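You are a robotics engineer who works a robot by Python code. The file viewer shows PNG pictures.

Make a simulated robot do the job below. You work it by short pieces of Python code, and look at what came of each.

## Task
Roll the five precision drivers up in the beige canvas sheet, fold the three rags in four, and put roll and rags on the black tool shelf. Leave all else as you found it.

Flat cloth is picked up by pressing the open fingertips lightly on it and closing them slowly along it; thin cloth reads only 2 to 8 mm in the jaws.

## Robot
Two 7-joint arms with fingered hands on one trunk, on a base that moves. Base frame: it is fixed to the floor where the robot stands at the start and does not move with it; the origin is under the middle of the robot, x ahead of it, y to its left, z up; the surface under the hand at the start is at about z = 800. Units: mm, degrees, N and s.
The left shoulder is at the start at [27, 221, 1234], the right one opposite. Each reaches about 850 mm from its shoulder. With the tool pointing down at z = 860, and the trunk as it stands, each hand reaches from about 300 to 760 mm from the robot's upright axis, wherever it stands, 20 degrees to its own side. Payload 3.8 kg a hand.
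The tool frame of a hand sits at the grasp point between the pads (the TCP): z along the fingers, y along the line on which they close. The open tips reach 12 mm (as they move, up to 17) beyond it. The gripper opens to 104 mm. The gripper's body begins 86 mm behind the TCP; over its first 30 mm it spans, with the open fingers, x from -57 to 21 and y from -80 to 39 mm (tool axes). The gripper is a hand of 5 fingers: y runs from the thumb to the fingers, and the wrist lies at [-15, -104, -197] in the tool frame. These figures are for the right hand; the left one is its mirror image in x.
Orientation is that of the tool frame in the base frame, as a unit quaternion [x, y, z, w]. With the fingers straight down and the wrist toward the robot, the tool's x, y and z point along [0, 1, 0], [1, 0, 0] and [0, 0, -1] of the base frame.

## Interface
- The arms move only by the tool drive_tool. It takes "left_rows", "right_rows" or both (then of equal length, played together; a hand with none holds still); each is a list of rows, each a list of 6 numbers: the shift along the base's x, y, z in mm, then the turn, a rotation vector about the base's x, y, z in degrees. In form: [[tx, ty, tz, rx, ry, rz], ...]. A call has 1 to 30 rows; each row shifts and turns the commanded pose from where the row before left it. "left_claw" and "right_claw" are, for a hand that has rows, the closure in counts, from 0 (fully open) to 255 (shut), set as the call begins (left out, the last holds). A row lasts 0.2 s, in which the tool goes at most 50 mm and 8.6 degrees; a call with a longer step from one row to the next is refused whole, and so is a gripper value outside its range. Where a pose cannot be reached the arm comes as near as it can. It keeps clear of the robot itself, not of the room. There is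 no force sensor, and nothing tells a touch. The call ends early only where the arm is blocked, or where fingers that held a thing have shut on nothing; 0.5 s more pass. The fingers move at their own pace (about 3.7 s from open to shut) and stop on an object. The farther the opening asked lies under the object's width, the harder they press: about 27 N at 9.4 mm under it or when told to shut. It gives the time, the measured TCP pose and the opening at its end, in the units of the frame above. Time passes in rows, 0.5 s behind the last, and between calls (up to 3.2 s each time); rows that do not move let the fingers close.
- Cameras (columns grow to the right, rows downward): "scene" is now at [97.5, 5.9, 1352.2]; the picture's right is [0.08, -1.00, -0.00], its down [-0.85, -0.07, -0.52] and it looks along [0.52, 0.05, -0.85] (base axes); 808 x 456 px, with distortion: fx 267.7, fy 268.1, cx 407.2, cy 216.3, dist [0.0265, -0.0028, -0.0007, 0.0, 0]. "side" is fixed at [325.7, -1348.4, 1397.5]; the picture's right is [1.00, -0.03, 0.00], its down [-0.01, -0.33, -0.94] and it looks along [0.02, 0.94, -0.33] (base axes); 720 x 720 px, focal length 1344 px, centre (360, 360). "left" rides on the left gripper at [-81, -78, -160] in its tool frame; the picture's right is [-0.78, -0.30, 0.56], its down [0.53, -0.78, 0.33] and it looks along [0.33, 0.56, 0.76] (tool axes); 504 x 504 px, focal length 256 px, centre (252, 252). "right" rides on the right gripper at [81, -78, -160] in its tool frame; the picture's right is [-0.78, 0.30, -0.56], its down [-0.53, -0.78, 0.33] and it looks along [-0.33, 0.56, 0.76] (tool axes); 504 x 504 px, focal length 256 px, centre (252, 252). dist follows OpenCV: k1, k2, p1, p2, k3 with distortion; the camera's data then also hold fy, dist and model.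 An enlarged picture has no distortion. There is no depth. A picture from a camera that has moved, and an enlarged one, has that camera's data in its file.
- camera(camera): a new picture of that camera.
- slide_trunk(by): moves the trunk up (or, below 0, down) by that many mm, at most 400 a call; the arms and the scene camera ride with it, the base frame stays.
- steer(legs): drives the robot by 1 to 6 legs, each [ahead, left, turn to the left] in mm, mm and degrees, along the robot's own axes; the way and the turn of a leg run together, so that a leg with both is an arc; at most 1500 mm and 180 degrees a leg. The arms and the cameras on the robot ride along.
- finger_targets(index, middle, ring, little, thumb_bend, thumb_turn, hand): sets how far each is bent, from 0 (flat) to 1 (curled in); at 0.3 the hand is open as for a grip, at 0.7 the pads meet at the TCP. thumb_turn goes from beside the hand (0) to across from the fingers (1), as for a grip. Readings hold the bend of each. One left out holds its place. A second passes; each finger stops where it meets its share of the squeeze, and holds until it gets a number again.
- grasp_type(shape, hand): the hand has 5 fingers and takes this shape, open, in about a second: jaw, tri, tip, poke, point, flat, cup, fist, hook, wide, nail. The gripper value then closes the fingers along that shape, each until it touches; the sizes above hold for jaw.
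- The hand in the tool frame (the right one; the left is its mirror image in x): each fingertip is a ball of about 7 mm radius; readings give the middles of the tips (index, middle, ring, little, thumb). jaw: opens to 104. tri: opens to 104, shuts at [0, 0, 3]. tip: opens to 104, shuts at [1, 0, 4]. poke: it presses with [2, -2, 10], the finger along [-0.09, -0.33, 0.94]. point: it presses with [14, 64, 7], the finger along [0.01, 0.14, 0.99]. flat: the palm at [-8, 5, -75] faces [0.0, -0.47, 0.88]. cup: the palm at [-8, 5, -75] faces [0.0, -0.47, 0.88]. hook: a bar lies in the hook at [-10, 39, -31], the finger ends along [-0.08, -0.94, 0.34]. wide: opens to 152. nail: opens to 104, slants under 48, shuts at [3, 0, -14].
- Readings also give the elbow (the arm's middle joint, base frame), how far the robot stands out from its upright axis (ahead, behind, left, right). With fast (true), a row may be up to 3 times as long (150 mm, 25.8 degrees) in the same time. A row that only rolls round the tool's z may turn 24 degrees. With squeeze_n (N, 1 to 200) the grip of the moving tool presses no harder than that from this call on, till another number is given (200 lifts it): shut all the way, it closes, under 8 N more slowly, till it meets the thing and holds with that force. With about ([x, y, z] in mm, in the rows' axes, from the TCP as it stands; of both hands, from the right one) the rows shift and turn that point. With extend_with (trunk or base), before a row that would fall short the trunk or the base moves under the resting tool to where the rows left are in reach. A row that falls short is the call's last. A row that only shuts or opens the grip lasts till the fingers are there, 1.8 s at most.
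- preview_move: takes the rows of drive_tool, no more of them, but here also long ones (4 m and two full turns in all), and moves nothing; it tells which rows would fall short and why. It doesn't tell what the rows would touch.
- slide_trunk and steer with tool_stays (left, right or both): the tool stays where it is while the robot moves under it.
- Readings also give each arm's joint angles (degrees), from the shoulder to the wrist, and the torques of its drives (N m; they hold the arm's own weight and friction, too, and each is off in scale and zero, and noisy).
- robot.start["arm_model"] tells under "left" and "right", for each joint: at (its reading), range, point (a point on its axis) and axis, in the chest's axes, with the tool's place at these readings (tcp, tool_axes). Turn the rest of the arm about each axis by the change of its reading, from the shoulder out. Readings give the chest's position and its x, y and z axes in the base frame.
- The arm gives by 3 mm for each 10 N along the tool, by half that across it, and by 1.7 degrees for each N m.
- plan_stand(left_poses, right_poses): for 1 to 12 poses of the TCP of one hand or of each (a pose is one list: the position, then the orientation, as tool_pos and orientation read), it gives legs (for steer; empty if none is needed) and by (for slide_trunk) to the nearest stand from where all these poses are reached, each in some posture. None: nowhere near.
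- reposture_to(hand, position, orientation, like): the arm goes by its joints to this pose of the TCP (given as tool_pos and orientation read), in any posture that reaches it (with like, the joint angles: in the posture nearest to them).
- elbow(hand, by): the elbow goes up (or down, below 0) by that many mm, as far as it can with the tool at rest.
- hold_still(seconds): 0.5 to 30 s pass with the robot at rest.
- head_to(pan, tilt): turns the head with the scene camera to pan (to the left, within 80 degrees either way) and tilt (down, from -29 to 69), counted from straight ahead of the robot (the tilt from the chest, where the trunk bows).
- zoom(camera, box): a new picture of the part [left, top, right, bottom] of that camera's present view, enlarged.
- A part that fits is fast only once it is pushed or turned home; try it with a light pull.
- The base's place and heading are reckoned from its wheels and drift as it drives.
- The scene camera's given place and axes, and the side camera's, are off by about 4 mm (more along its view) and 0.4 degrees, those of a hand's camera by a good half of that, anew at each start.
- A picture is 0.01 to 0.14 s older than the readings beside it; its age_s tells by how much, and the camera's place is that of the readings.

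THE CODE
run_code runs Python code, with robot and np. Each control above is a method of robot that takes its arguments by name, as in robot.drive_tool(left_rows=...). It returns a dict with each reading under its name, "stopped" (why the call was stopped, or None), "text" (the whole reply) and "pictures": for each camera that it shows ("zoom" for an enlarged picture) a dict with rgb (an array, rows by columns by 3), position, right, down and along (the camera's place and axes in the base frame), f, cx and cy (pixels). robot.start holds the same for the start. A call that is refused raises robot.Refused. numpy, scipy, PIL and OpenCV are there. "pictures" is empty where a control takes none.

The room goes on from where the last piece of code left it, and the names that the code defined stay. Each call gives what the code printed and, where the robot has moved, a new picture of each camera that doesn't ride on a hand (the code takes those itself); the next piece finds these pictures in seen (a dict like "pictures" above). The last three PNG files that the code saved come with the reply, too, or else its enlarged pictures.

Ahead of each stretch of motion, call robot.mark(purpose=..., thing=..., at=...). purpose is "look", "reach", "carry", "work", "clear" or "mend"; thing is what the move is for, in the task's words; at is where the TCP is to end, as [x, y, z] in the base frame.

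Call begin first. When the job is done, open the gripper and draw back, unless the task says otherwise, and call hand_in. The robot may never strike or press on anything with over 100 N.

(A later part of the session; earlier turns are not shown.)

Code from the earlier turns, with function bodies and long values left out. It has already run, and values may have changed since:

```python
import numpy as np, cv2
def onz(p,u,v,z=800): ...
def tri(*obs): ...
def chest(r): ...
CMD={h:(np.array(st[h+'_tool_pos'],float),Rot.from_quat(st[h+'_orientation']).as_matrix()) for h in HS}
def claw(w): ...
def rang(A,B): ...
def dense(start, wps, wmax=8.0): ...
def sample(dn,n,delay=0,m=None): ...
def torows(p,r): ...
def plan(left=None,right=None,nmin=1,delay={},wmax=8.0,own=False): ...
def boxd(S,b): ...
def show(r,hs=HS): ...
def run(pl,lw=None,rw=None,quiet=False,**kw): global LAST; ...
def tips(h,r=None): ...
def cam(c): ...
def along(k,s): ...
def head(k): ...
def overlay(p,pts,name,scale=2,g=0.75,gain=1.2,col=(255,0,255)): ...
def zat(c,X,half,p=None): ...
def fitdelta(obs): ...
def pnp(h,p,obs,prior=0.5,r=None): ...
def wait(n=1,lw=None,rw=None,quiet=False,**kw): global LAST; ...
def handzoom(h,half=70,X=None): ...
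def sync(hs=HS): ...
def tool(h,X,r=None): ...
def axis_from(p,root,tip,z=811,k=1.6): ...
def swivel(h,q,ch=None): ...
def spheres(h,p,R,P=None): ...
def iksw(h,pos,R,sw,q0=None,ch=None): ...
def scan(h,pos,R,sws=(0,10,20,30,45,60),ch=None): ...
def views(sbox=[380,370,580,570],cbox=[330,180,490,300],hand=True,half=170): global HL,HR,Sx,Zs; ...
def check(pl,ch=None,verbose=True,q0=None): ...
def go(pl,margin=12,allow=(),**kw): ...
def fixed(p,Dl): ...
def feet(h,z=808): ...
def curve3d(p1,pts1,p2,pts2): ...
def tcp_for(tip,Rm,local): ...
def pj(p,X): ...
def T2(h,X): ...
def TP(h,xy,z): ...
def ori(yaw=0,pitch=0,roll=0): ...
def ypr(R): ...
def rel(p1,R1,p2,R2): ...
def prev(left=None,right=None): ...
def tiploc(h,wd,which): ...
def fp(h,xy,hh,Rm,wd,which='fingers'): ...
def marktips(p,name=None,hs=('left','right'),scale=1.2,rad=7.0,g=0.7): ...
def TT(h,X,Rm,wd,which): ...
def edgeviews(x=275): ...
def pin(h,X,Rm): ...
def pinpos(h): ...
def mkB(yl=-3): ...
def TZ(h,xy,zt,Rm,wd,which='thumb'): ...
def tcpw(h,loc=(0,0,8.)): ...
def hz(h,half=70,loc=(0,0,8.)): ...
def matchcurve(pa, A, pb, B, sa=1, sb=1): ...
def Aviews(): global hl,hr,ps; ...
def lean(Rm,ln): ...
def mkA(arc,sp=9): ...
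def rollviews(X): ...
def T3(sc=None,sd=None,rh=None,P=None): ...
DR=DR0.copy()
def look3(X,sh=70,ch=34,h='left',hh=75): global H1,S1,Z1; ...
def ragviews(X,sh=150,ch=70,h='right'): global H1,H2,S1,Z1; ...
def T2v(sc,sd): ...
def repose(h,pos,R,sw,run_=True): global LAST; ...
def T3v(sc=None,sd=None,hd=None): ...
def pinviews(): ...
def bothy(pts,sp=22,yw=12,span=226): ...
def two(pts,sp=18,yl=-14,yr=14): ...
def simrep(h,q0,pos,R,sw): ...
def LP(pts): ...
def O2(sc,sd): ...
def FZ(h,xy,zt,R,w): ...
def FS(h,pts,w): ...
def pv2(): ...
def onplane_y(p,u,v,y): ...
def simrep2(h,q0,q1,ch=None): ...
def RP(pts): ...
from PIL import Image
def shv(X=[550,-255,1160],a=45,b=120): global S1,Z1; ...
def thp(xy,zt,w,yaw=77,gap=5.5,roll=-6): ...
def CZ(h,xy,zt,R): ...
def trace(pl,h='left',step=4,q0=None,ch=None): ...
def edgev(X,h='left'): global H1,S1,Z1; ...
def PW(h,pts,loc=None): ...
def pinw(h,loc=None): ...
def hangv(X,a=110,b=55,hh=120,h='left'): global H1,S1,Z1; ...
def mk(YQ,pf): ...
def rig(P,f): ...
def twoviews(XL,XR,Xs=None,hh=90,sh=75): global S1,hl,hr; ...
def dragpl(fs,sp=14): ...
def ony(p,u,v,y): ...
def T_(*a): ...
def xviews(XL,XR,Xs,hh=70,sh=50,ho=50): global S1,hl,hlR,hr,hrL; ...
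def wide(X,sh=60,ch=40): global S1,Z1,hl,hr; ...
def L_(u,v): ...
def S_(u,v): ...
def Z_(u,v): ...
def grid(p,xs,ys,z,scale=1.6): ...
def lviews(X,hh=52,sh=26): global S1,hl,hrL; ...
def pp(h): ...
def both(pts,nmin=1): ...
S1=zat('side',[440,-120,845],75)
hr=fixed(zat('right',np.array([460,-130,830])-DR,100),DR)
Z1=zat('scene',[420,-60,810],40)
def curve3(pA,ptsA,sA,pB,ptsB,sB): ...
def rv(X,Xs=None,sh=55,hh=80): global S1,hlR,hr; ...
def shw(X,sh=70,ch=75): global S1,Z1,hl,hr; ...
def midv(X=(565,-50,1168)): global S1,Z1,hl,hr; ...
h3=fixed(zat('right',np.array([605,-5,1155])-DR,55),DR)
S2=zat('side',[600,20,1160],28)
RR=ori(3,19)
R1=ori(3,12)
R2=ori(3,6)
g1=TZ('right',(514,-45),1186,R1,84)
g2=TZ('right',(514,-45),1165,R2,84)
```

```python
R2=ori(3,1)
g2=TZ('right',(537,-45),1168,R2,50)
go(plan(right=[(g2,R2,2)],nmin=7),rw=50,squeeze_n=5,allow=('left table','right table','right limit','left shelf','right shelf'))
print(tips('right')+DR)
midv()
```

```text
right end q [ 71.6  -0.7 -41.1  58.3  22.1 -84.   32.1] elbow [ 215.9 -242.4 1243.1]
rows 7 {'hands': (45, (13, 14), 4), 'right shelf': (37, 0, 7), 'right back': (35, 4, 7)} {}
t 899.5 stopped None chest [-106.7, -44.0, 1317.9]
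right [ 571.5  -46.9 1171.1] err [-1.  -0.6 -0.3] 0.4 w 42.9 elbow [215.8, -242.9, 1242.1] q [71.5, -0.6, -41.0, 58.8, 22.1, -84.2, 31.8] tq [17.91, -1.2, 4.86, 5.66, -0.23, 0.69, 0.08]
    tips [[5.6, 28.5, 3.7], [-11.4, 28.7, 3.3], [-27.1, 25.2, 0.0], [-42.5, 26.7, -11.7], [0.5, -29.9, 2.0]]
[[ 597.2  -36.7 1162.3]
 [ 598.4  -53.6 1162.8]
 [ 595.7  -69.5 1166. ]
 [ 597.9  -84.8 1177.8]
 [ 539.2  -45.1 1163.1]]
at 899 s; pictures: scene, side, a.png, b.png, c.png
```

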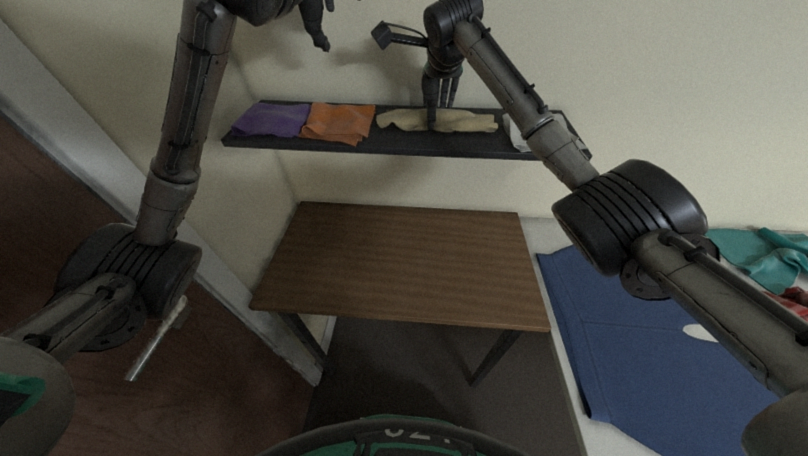

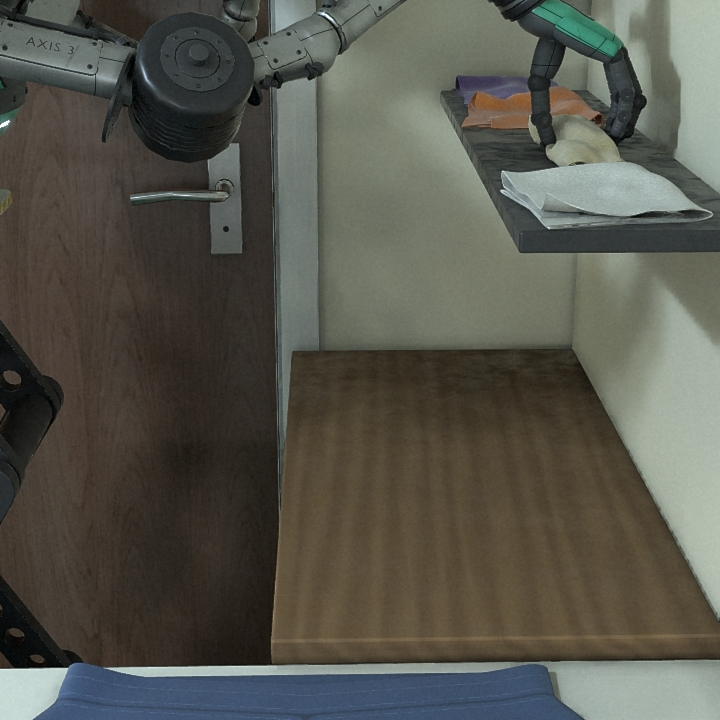

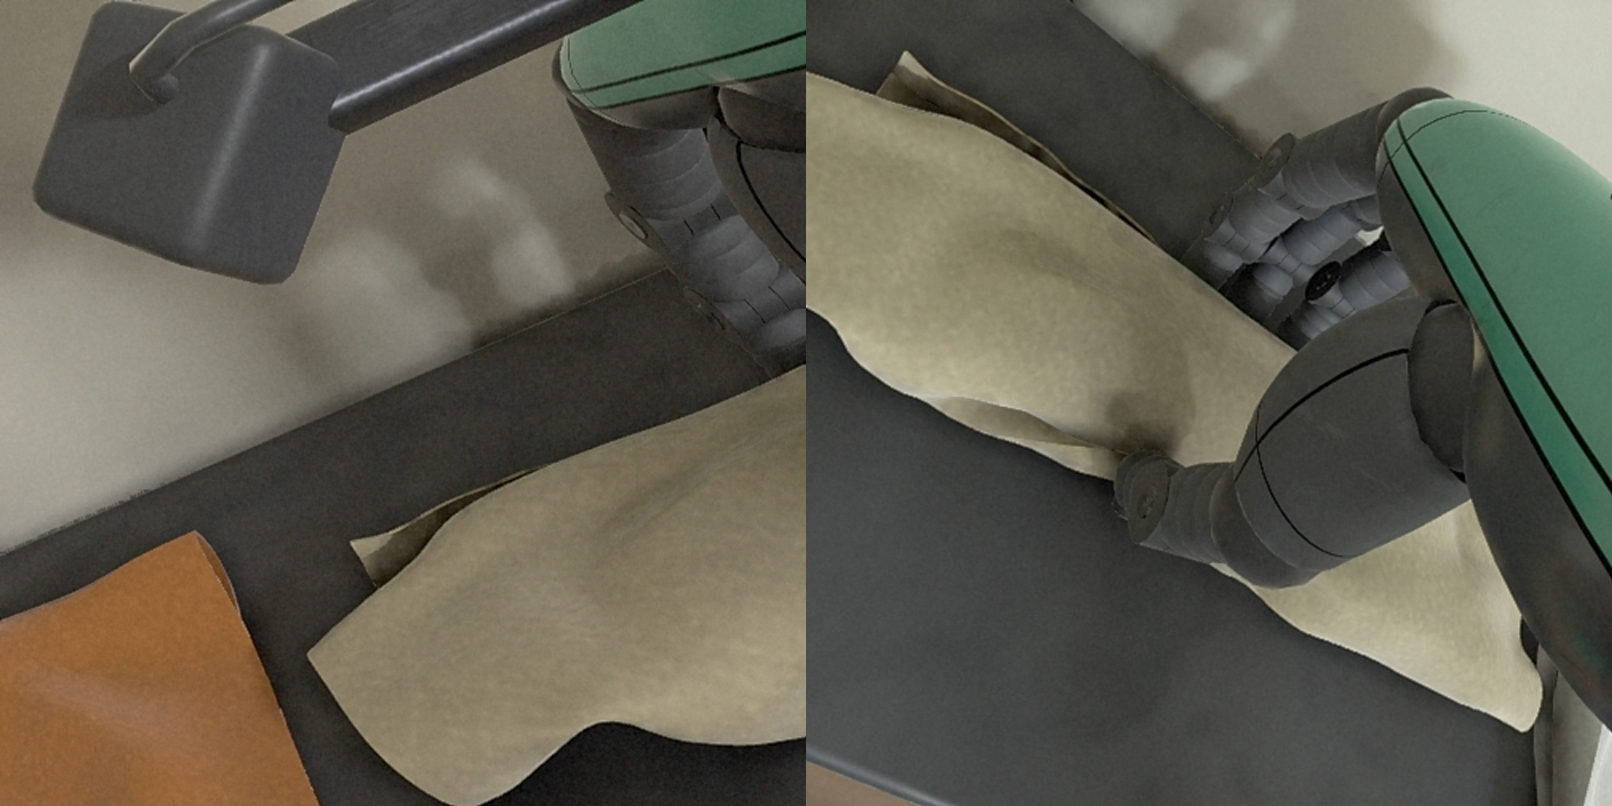

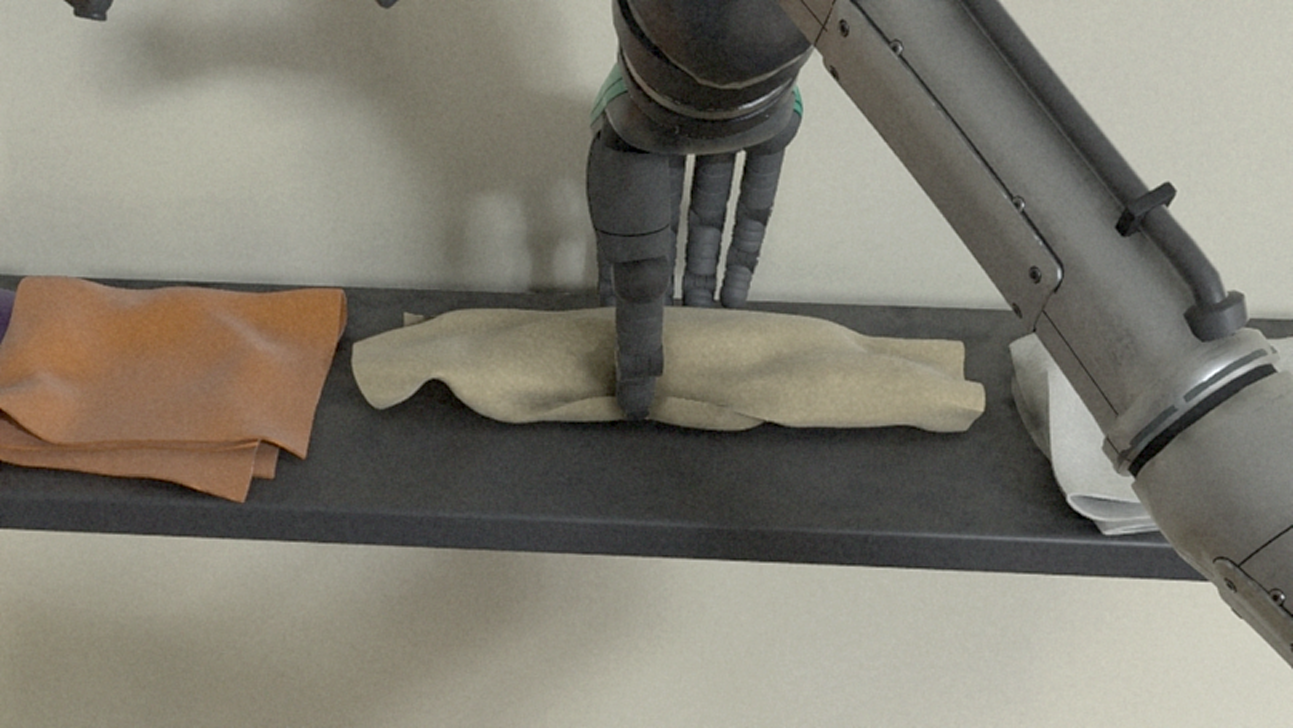

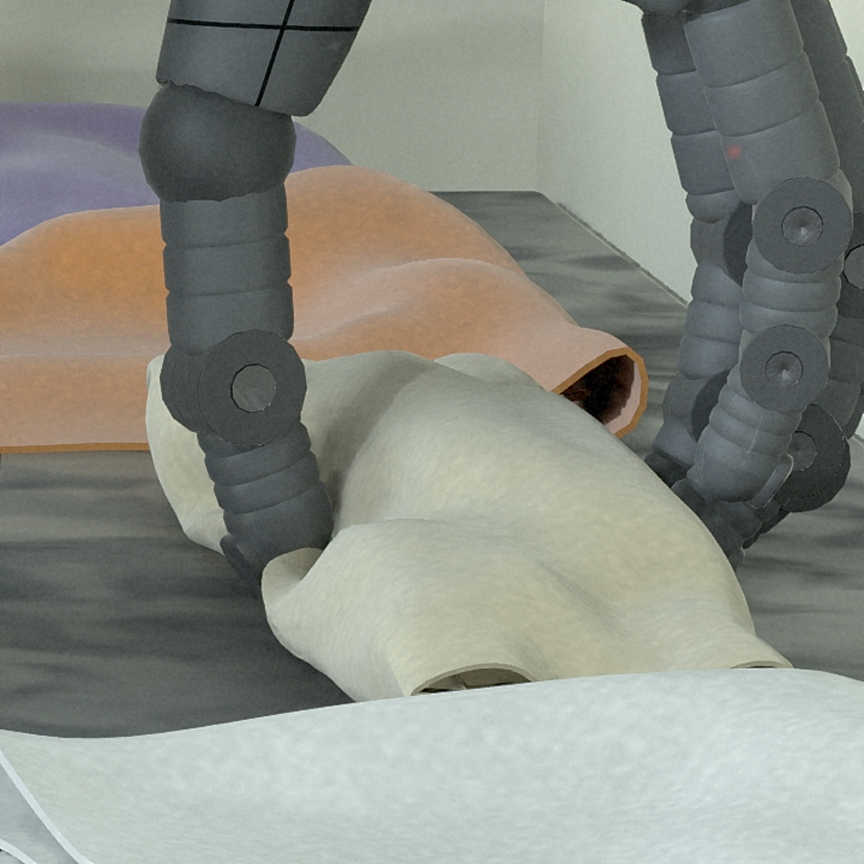

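```python
robot.mark(purpose='clear',thing='roll of canvas with the drivers',at=[430,-170,1290])
p0=np.array(CMD['right'][0])
go(plan(right=[(p0+[0,0,3],ori(3,2),2)],nmin=4),rw=70,squeeze_n=20,allow=('left table','right table','right limit','left shelf','right shelf'))
pl=plan(right=[(p0+[-2,0,35],ori(3,6),12),(p0+[-25,-15,75],ori(5,18),22),(np.array([490,-130,1280.]),ori(8,34),30),(np.array([430,-200,1280.]),ori(6,42),26)],
        left=[(np.array([465,100,1362.]),ori(4,47),8),(np.array([425,85,1368.]),ori(6,52),8)])
r=check(pl);trace(pl,'left',3);trace(pl,'right',3)
midv()
```

```text
right end q [ 71.3  -0.4 -41.1  59.7  21.5 -83.9  32.4] elbow [ 215.4 -244.3 1241.1]
rows 4 {'hands': (45, (13, 14), 2), 'right shelf': (37, 0, 1), 'right back': (35, 4, 1)} {}
t 900.8 stopped None chest [-106.5, -43.9, 1318.0]
right [ 571.9  -46.6 1173.5] err [-0.6 -0.3 -0.9] 0.4 w 70.8 elbow [215.9, -244.8, 1241.0] q [71.2, -0.3, -41.0, 59.8, 21.8, -84.2, 32.1] tq [18.99, -1.49, 5.12, 5.41, -0.3, 0.76, 0.05]
    tips [[5.8, 41.9, 4.5], [-11.3, 41.5, 4.0], [-27.7, 41.6, 0.3], [-43.6, 45.2, -12.7], [-0.4, -42.8, 2.9]]
left end q [ 48.5  23.4 -30.7 133.1  -9.3 -90.7  38.1] elbow [ 153.7  279.2 1152.3]
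right end q [ 35.3  40.9 -22.5 134.9  14.2 -74.3  40.7] elbow [  84.6 -447.9 1145.3]
rows 13 {'hands': (22, (14, 14), 8), 'left leftwall': (43, 16, 1), 'right back': (37, 4, 1)} {'q2': (np.float64(23.4), 9)}
0 [ 500.  120. 1350.] E [ 162.  287. 1168.] q [ 52.  24. -23. 117.   7. -83.  31.] sw 34
3 [ 486.  111. 1356.] E [ 161.  284. 1165.] q [ 51.  24. -24. 120.   4. -84.  33.] sw 35
6 [ 468.  101. 1361.] E [ 159.  282. 1161.] q [ 50.  24. -26. 124.  -0. -86.  35.] sw 36
9 [ 448.   93. 1365.] E [ 157.  280. 1157.] q [ 50.  23. -28. 128.  -4. -88.  36.] sw 38
12 [ 428.   86. 1368.] E [ 154.  279. 1153.] q [ 49.  23. -30. 132.  -9. -90.  38.] sw 39
13 [ 425.   85. 1368.] E [ 154.  279. 1152.] q [ 49.  23. -31. 133.  -9. -91.  38.] sw 40
0 [ 573.  -46. 1174.] E [ 215. -244. 1241.] q [ 71.  -0. -41.  60.  21. -84.  32.] sw 38
3 [ 571.  -46. 1204.] E [ 217. -250. 1244.] q [ 72.   1. -41.  64.  20. -85.  33.] sw 39
6 [ 539.  -69. 1254.] E [ 203. -303. 1208.] q [ 64.  11. -40.  90.  16. -85.  36.] sw 41
9 [ 488. -133. 1280.] E [ 157. -381. 1168.] q [ 52.  27. -34. 116.  15. -80.  37.] sw 43
12 [ 438. -190. 1280.] E [  97. -438. 1147.] q [ 38.  39. -25. 133.  14. -75.  40.] sw 46
13 [ 430. -200. 1280.] E [  85. -448. 1145.] q [ 35.  41. -23. 135.  14. -74.  41.] sw 46
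at 901 s; pictures: scene, side, a.png, b.png, c.png
```

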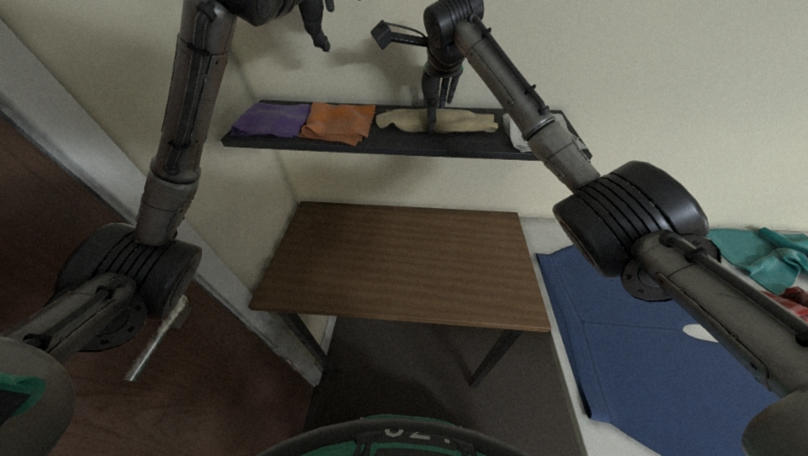

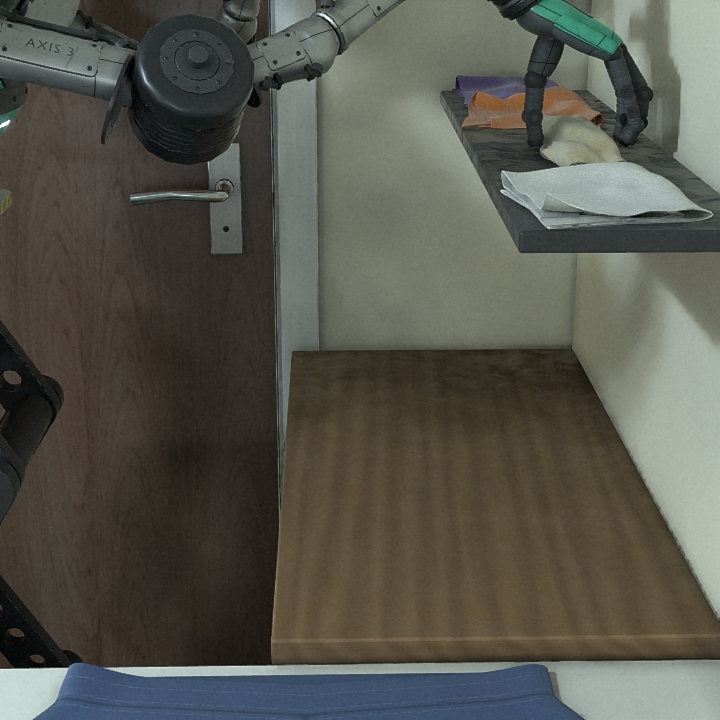

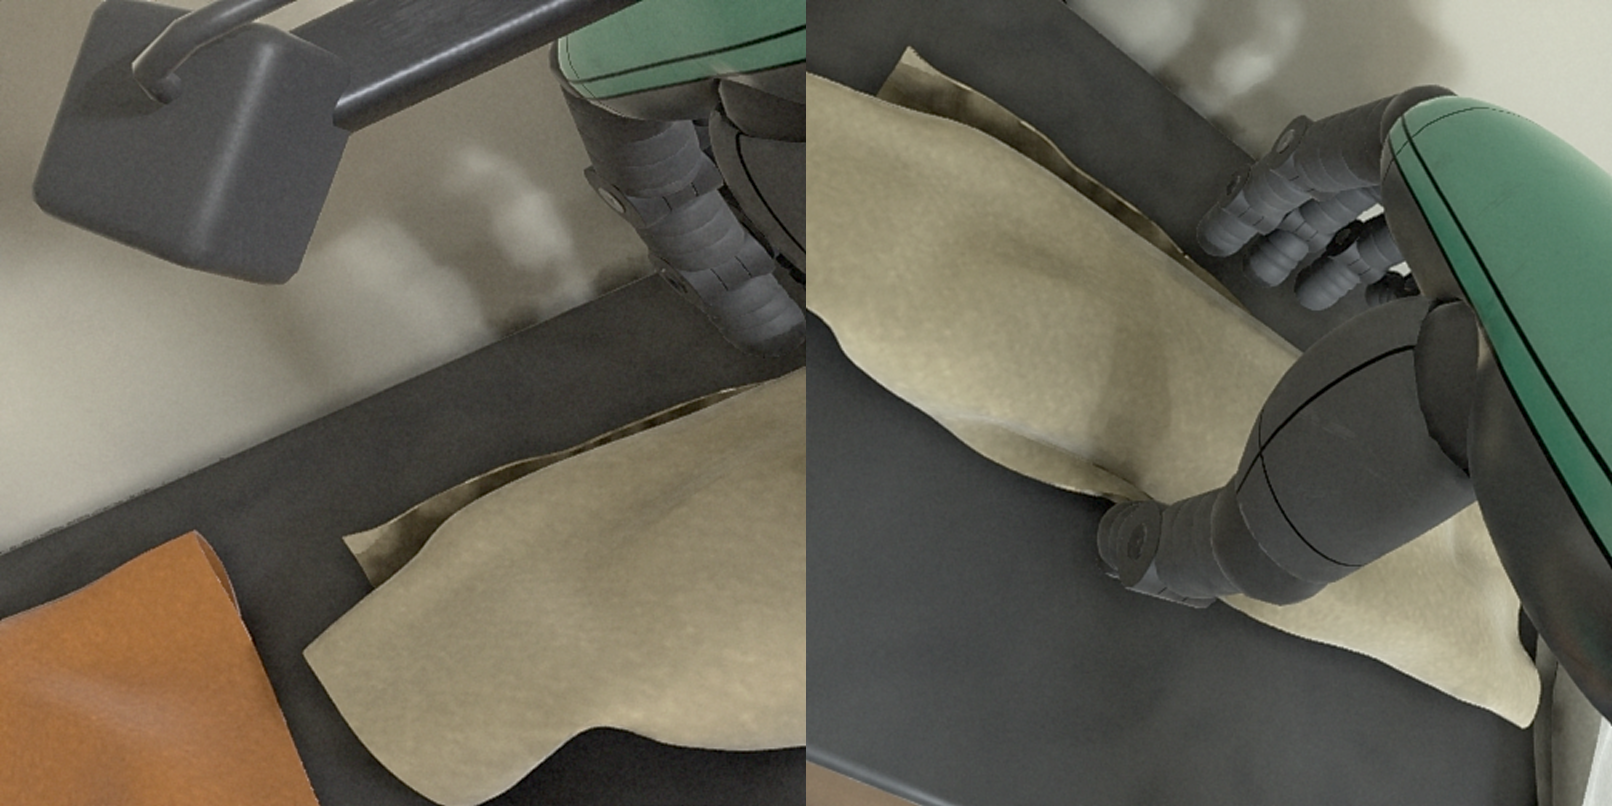

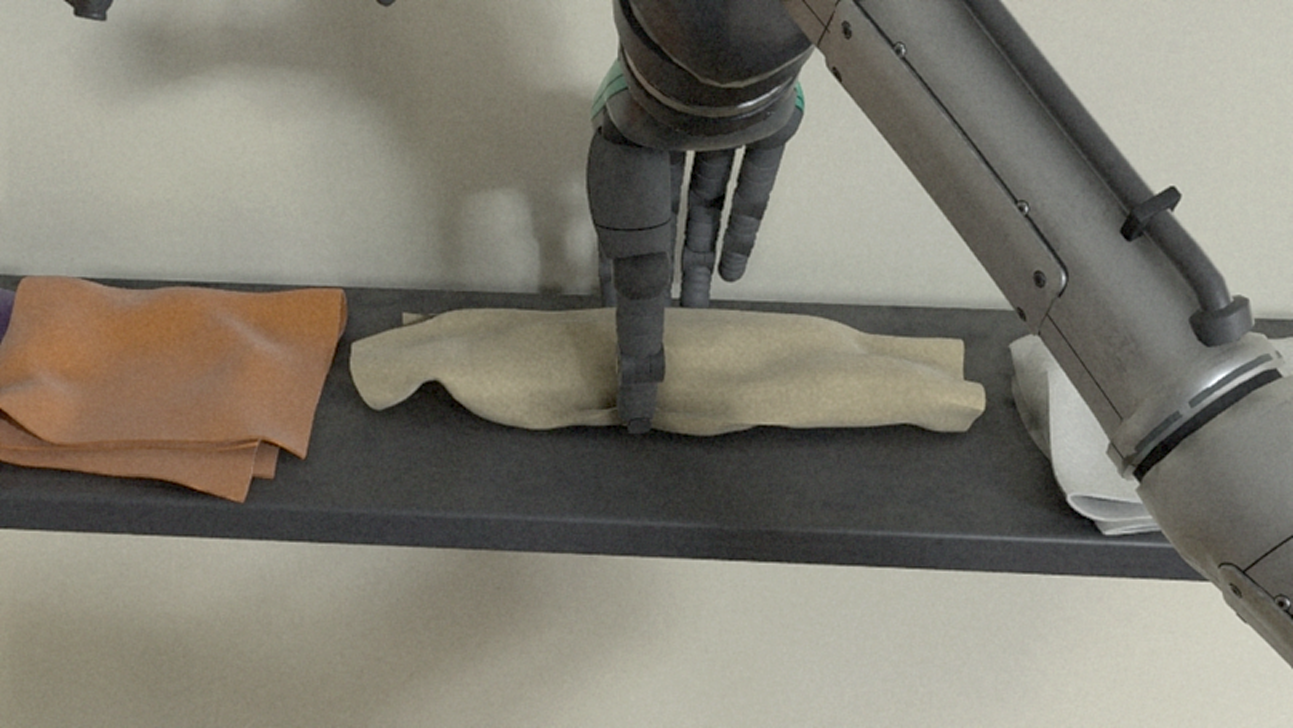

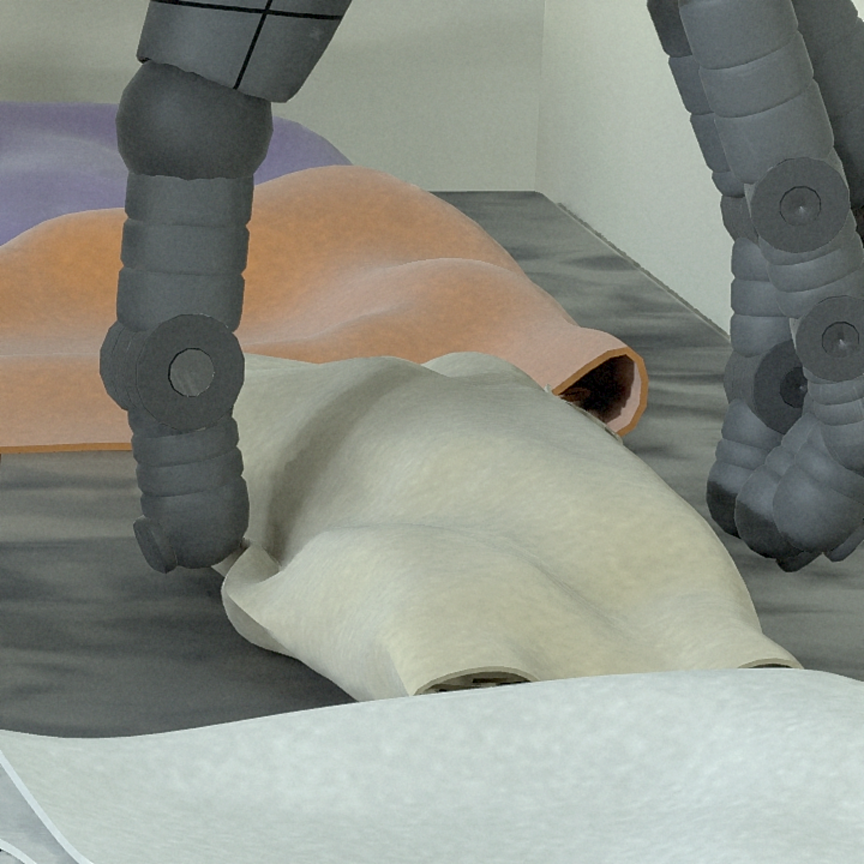

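```python
pl=plan(right=[(p0+[-3,0,36],ori(3,6),12),(p0+[-28,-15,78],ori(5,18),22),(np.array([490,-130,1280.]),ori(8,34),30),(np.array([440,-190,1285.]),ori(7,42),26)],
        left=[(np.array([468,102,1360.]),ori(4,46),8),(np.array([435,90,1364.]),ori(5,50),8)])
go(pl,lw=95,rw=90,allow=('left table','right table','right limit','left shelf','right shelf'))
Z1=zat('scene',[565,-58,1160],70); marktips(Z1,'a.png',hs=(),scale=1.6)
Z2=zat('scene',[565,20,1160],115); marktips(Z2,'b.png',hs=(),scale=1.9)
S1=zat('side',[570,-60,1165],130); marktips(S1,'c.png',hs=());
```

```text
left end q [ 48.6  23.8 -28.8 131.3  -5.8 -89.5  37.2] elbow [ 153.4  281.6 1153.5]
right end q [ 38.1  39.  -24.3 132.4  14.5 -74.   39.7] elbow [  96.6 -439.5 1147.5]
rows 13 {'hands': (21, (14, 14), 8), 'left leftwall': (43, 16, 1), 'right back': (37, 4, 1)} {'q2': (np.float64(23.5), 7)}
t 903.8 stopped None chest [-106.8, -44.0, 1317.8]
left [ 434.5   90.  1361.4] err [-0.5  0.  -2.6] 0.3 w 94.6 elbow [151.0, 280.9, 1150.0] q [47.8, 23.6, -28.8, 131.6, -6.6, -89.2, 37.2] tq [11.86, 1.67, 4.39, 2.17, -0.6, 0.85, -0.03]
    tips [[-5.4, 53.8, 4.2], [11.4, 54.0, 3.4], [27.6, 54.8, 0.4], [43.1, 54.0, -16.9], [0.3, -55.7, 3.6]]
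right [ 438.9 -190.9 1284.3] err [-1.1 -0.9 -0.7] 0.3 w 92.4 elbow [94.1, -456.9, 1164.0] q [40.5, 43.6, -27.2, 132.7, 16.0, -72.6, 43.9] tq [12.39, 2.47, 6.39, 2.53, -0.58, 0.94, 0.05]
    tips [[5.8, 50.6, 4.2], [-11.1, 51.7, 4.2], [-28.1, 52.8, 0.3], [-43.5, 52.3, -16.3], [-0.3, -53.0, 2.7]]
at 904 s; pictures: scene, side, a.png, b.png, c.png
```

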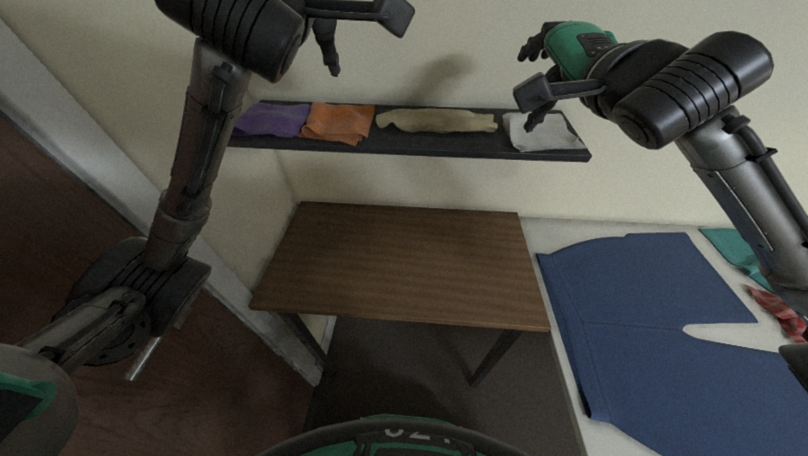

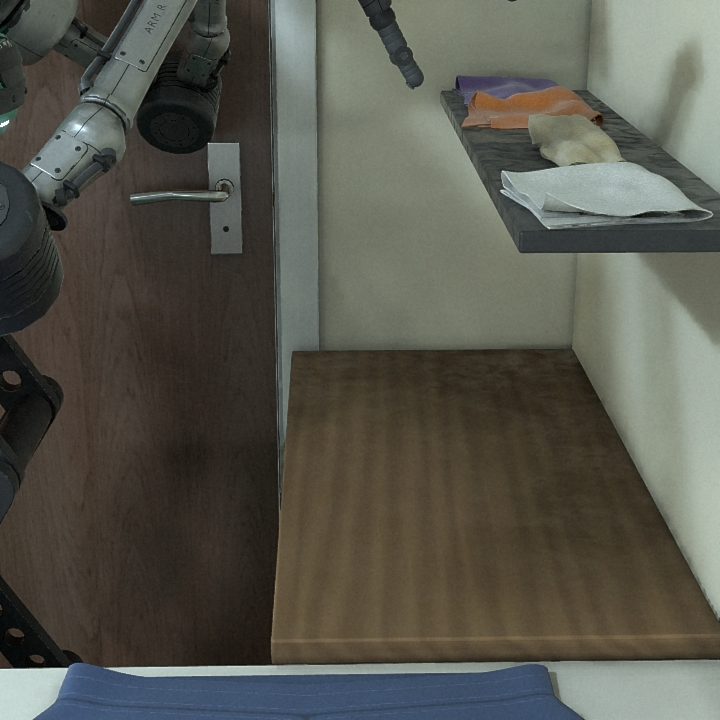

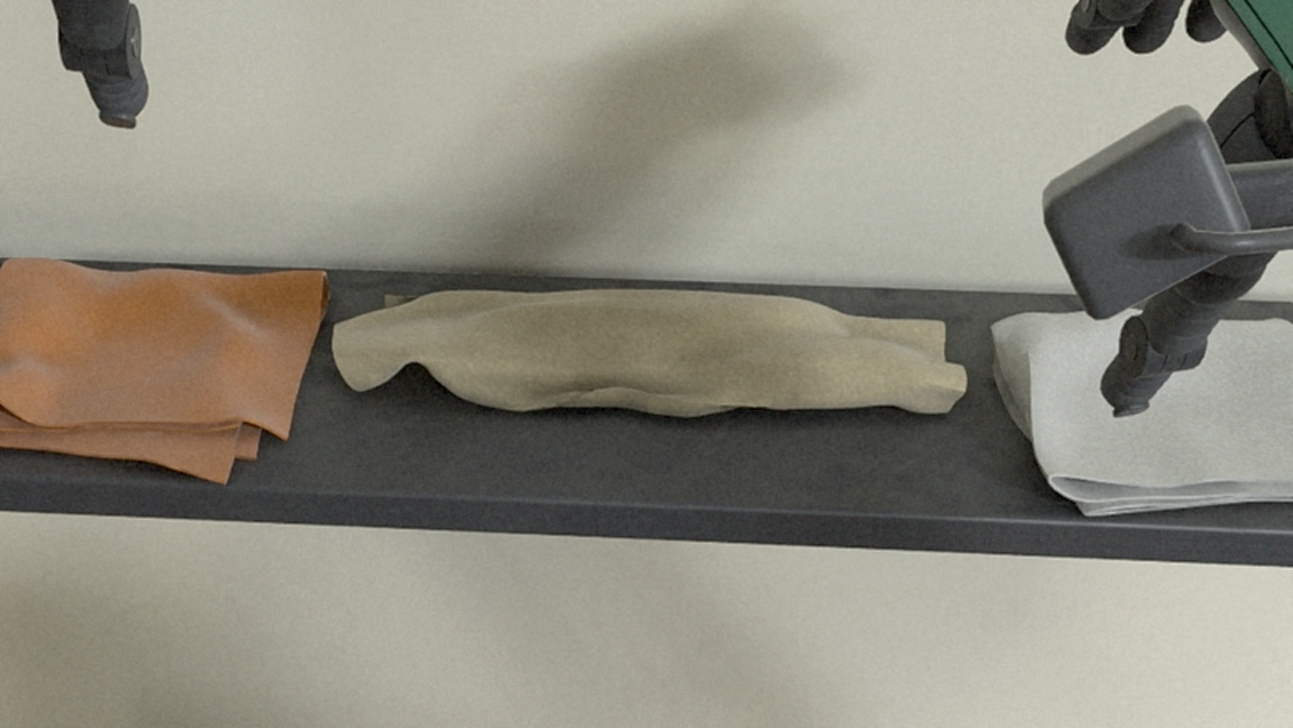

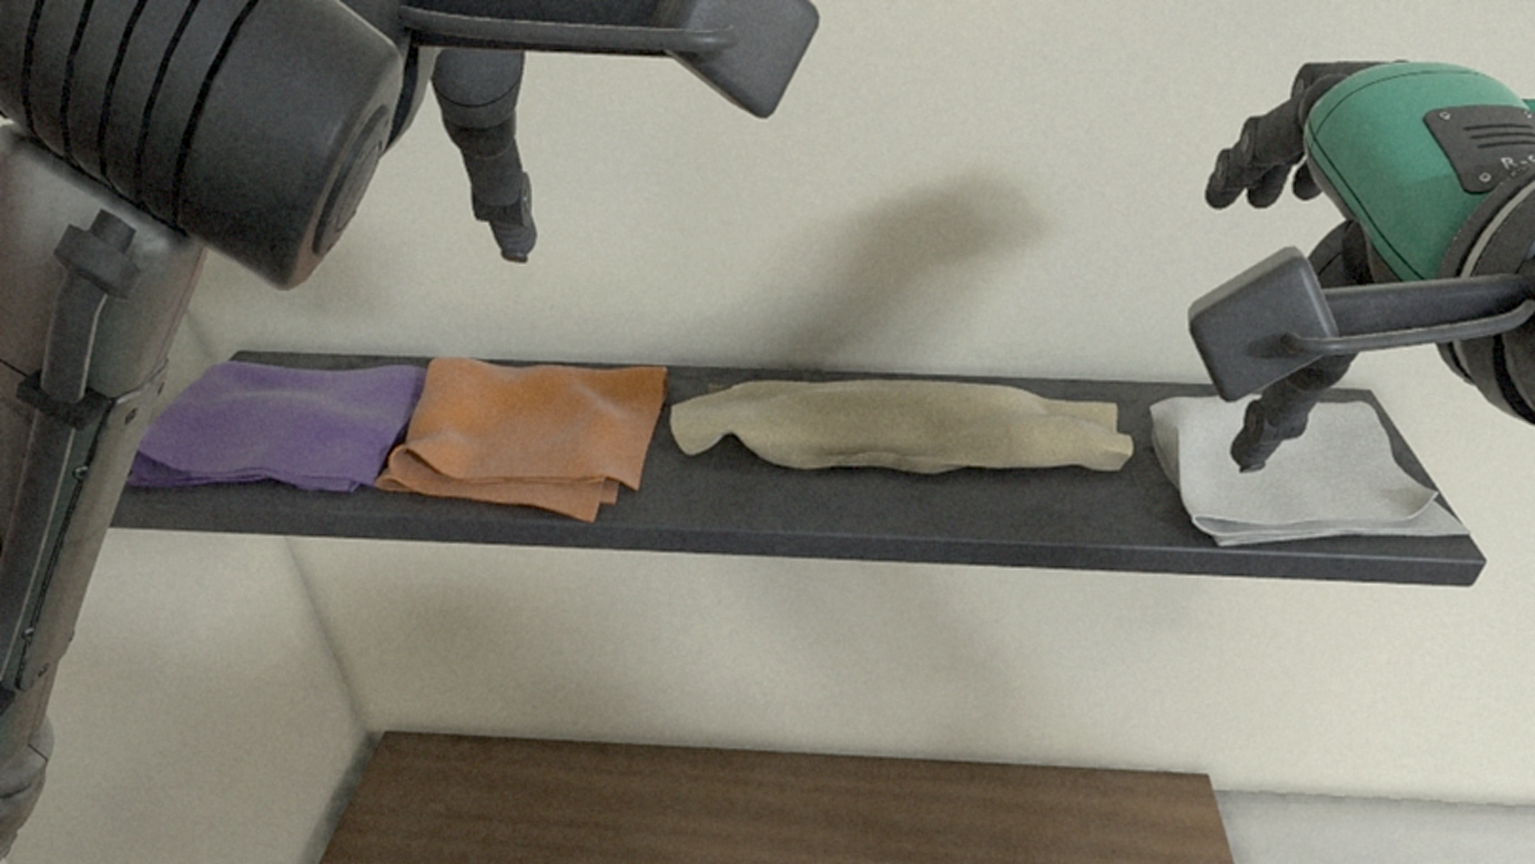

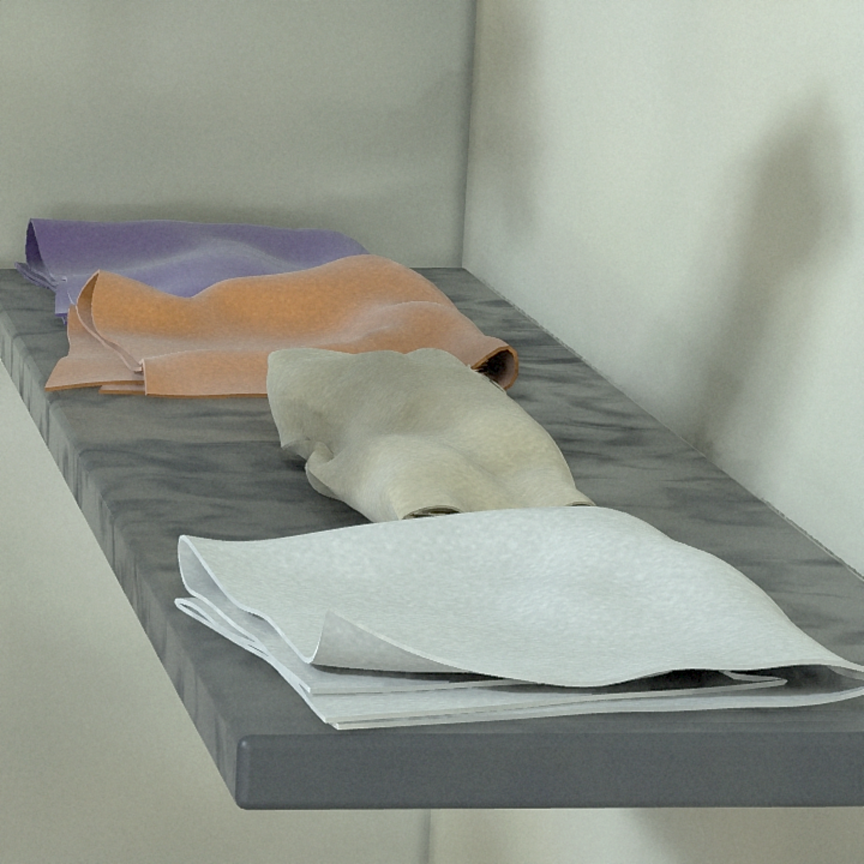

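```python
s0=robot.start['pictures']; a=cam('side'); b=cam('scene')
Image.fromarray(np.hstack([s0['side']['rgb'],a['rgb']])).save('a.png')
Image.fromarray(np.vstack([marktips(s0['scene'],hs=(),scale=1.4),marktips(b,hs=(),scale=1.4)])).save('b.png')
```

```text
at 904 s; pictures: a.png, b.png
```

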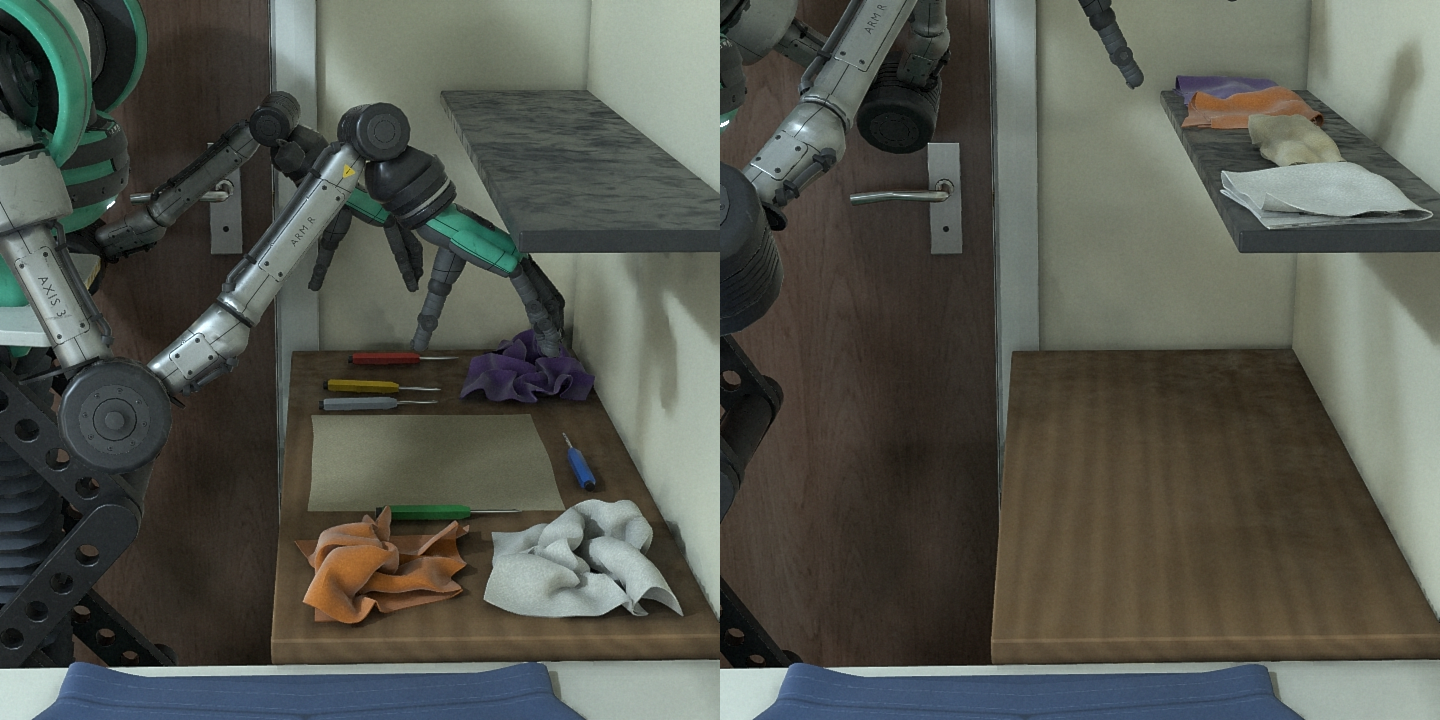

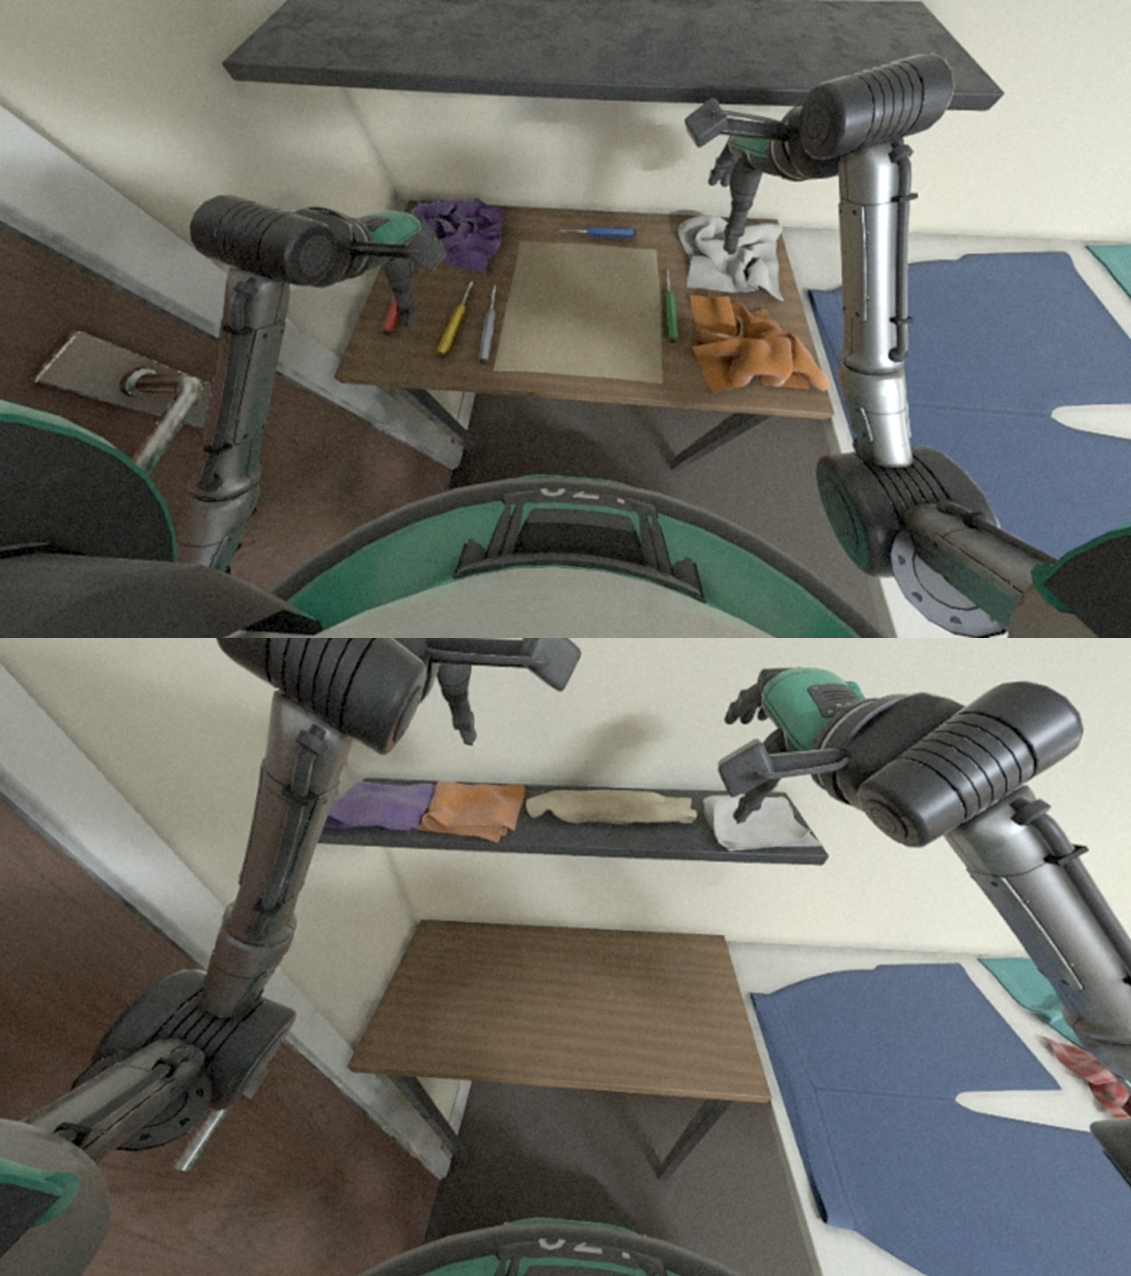

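Request:
hand_in()

```text
Handed in.
```

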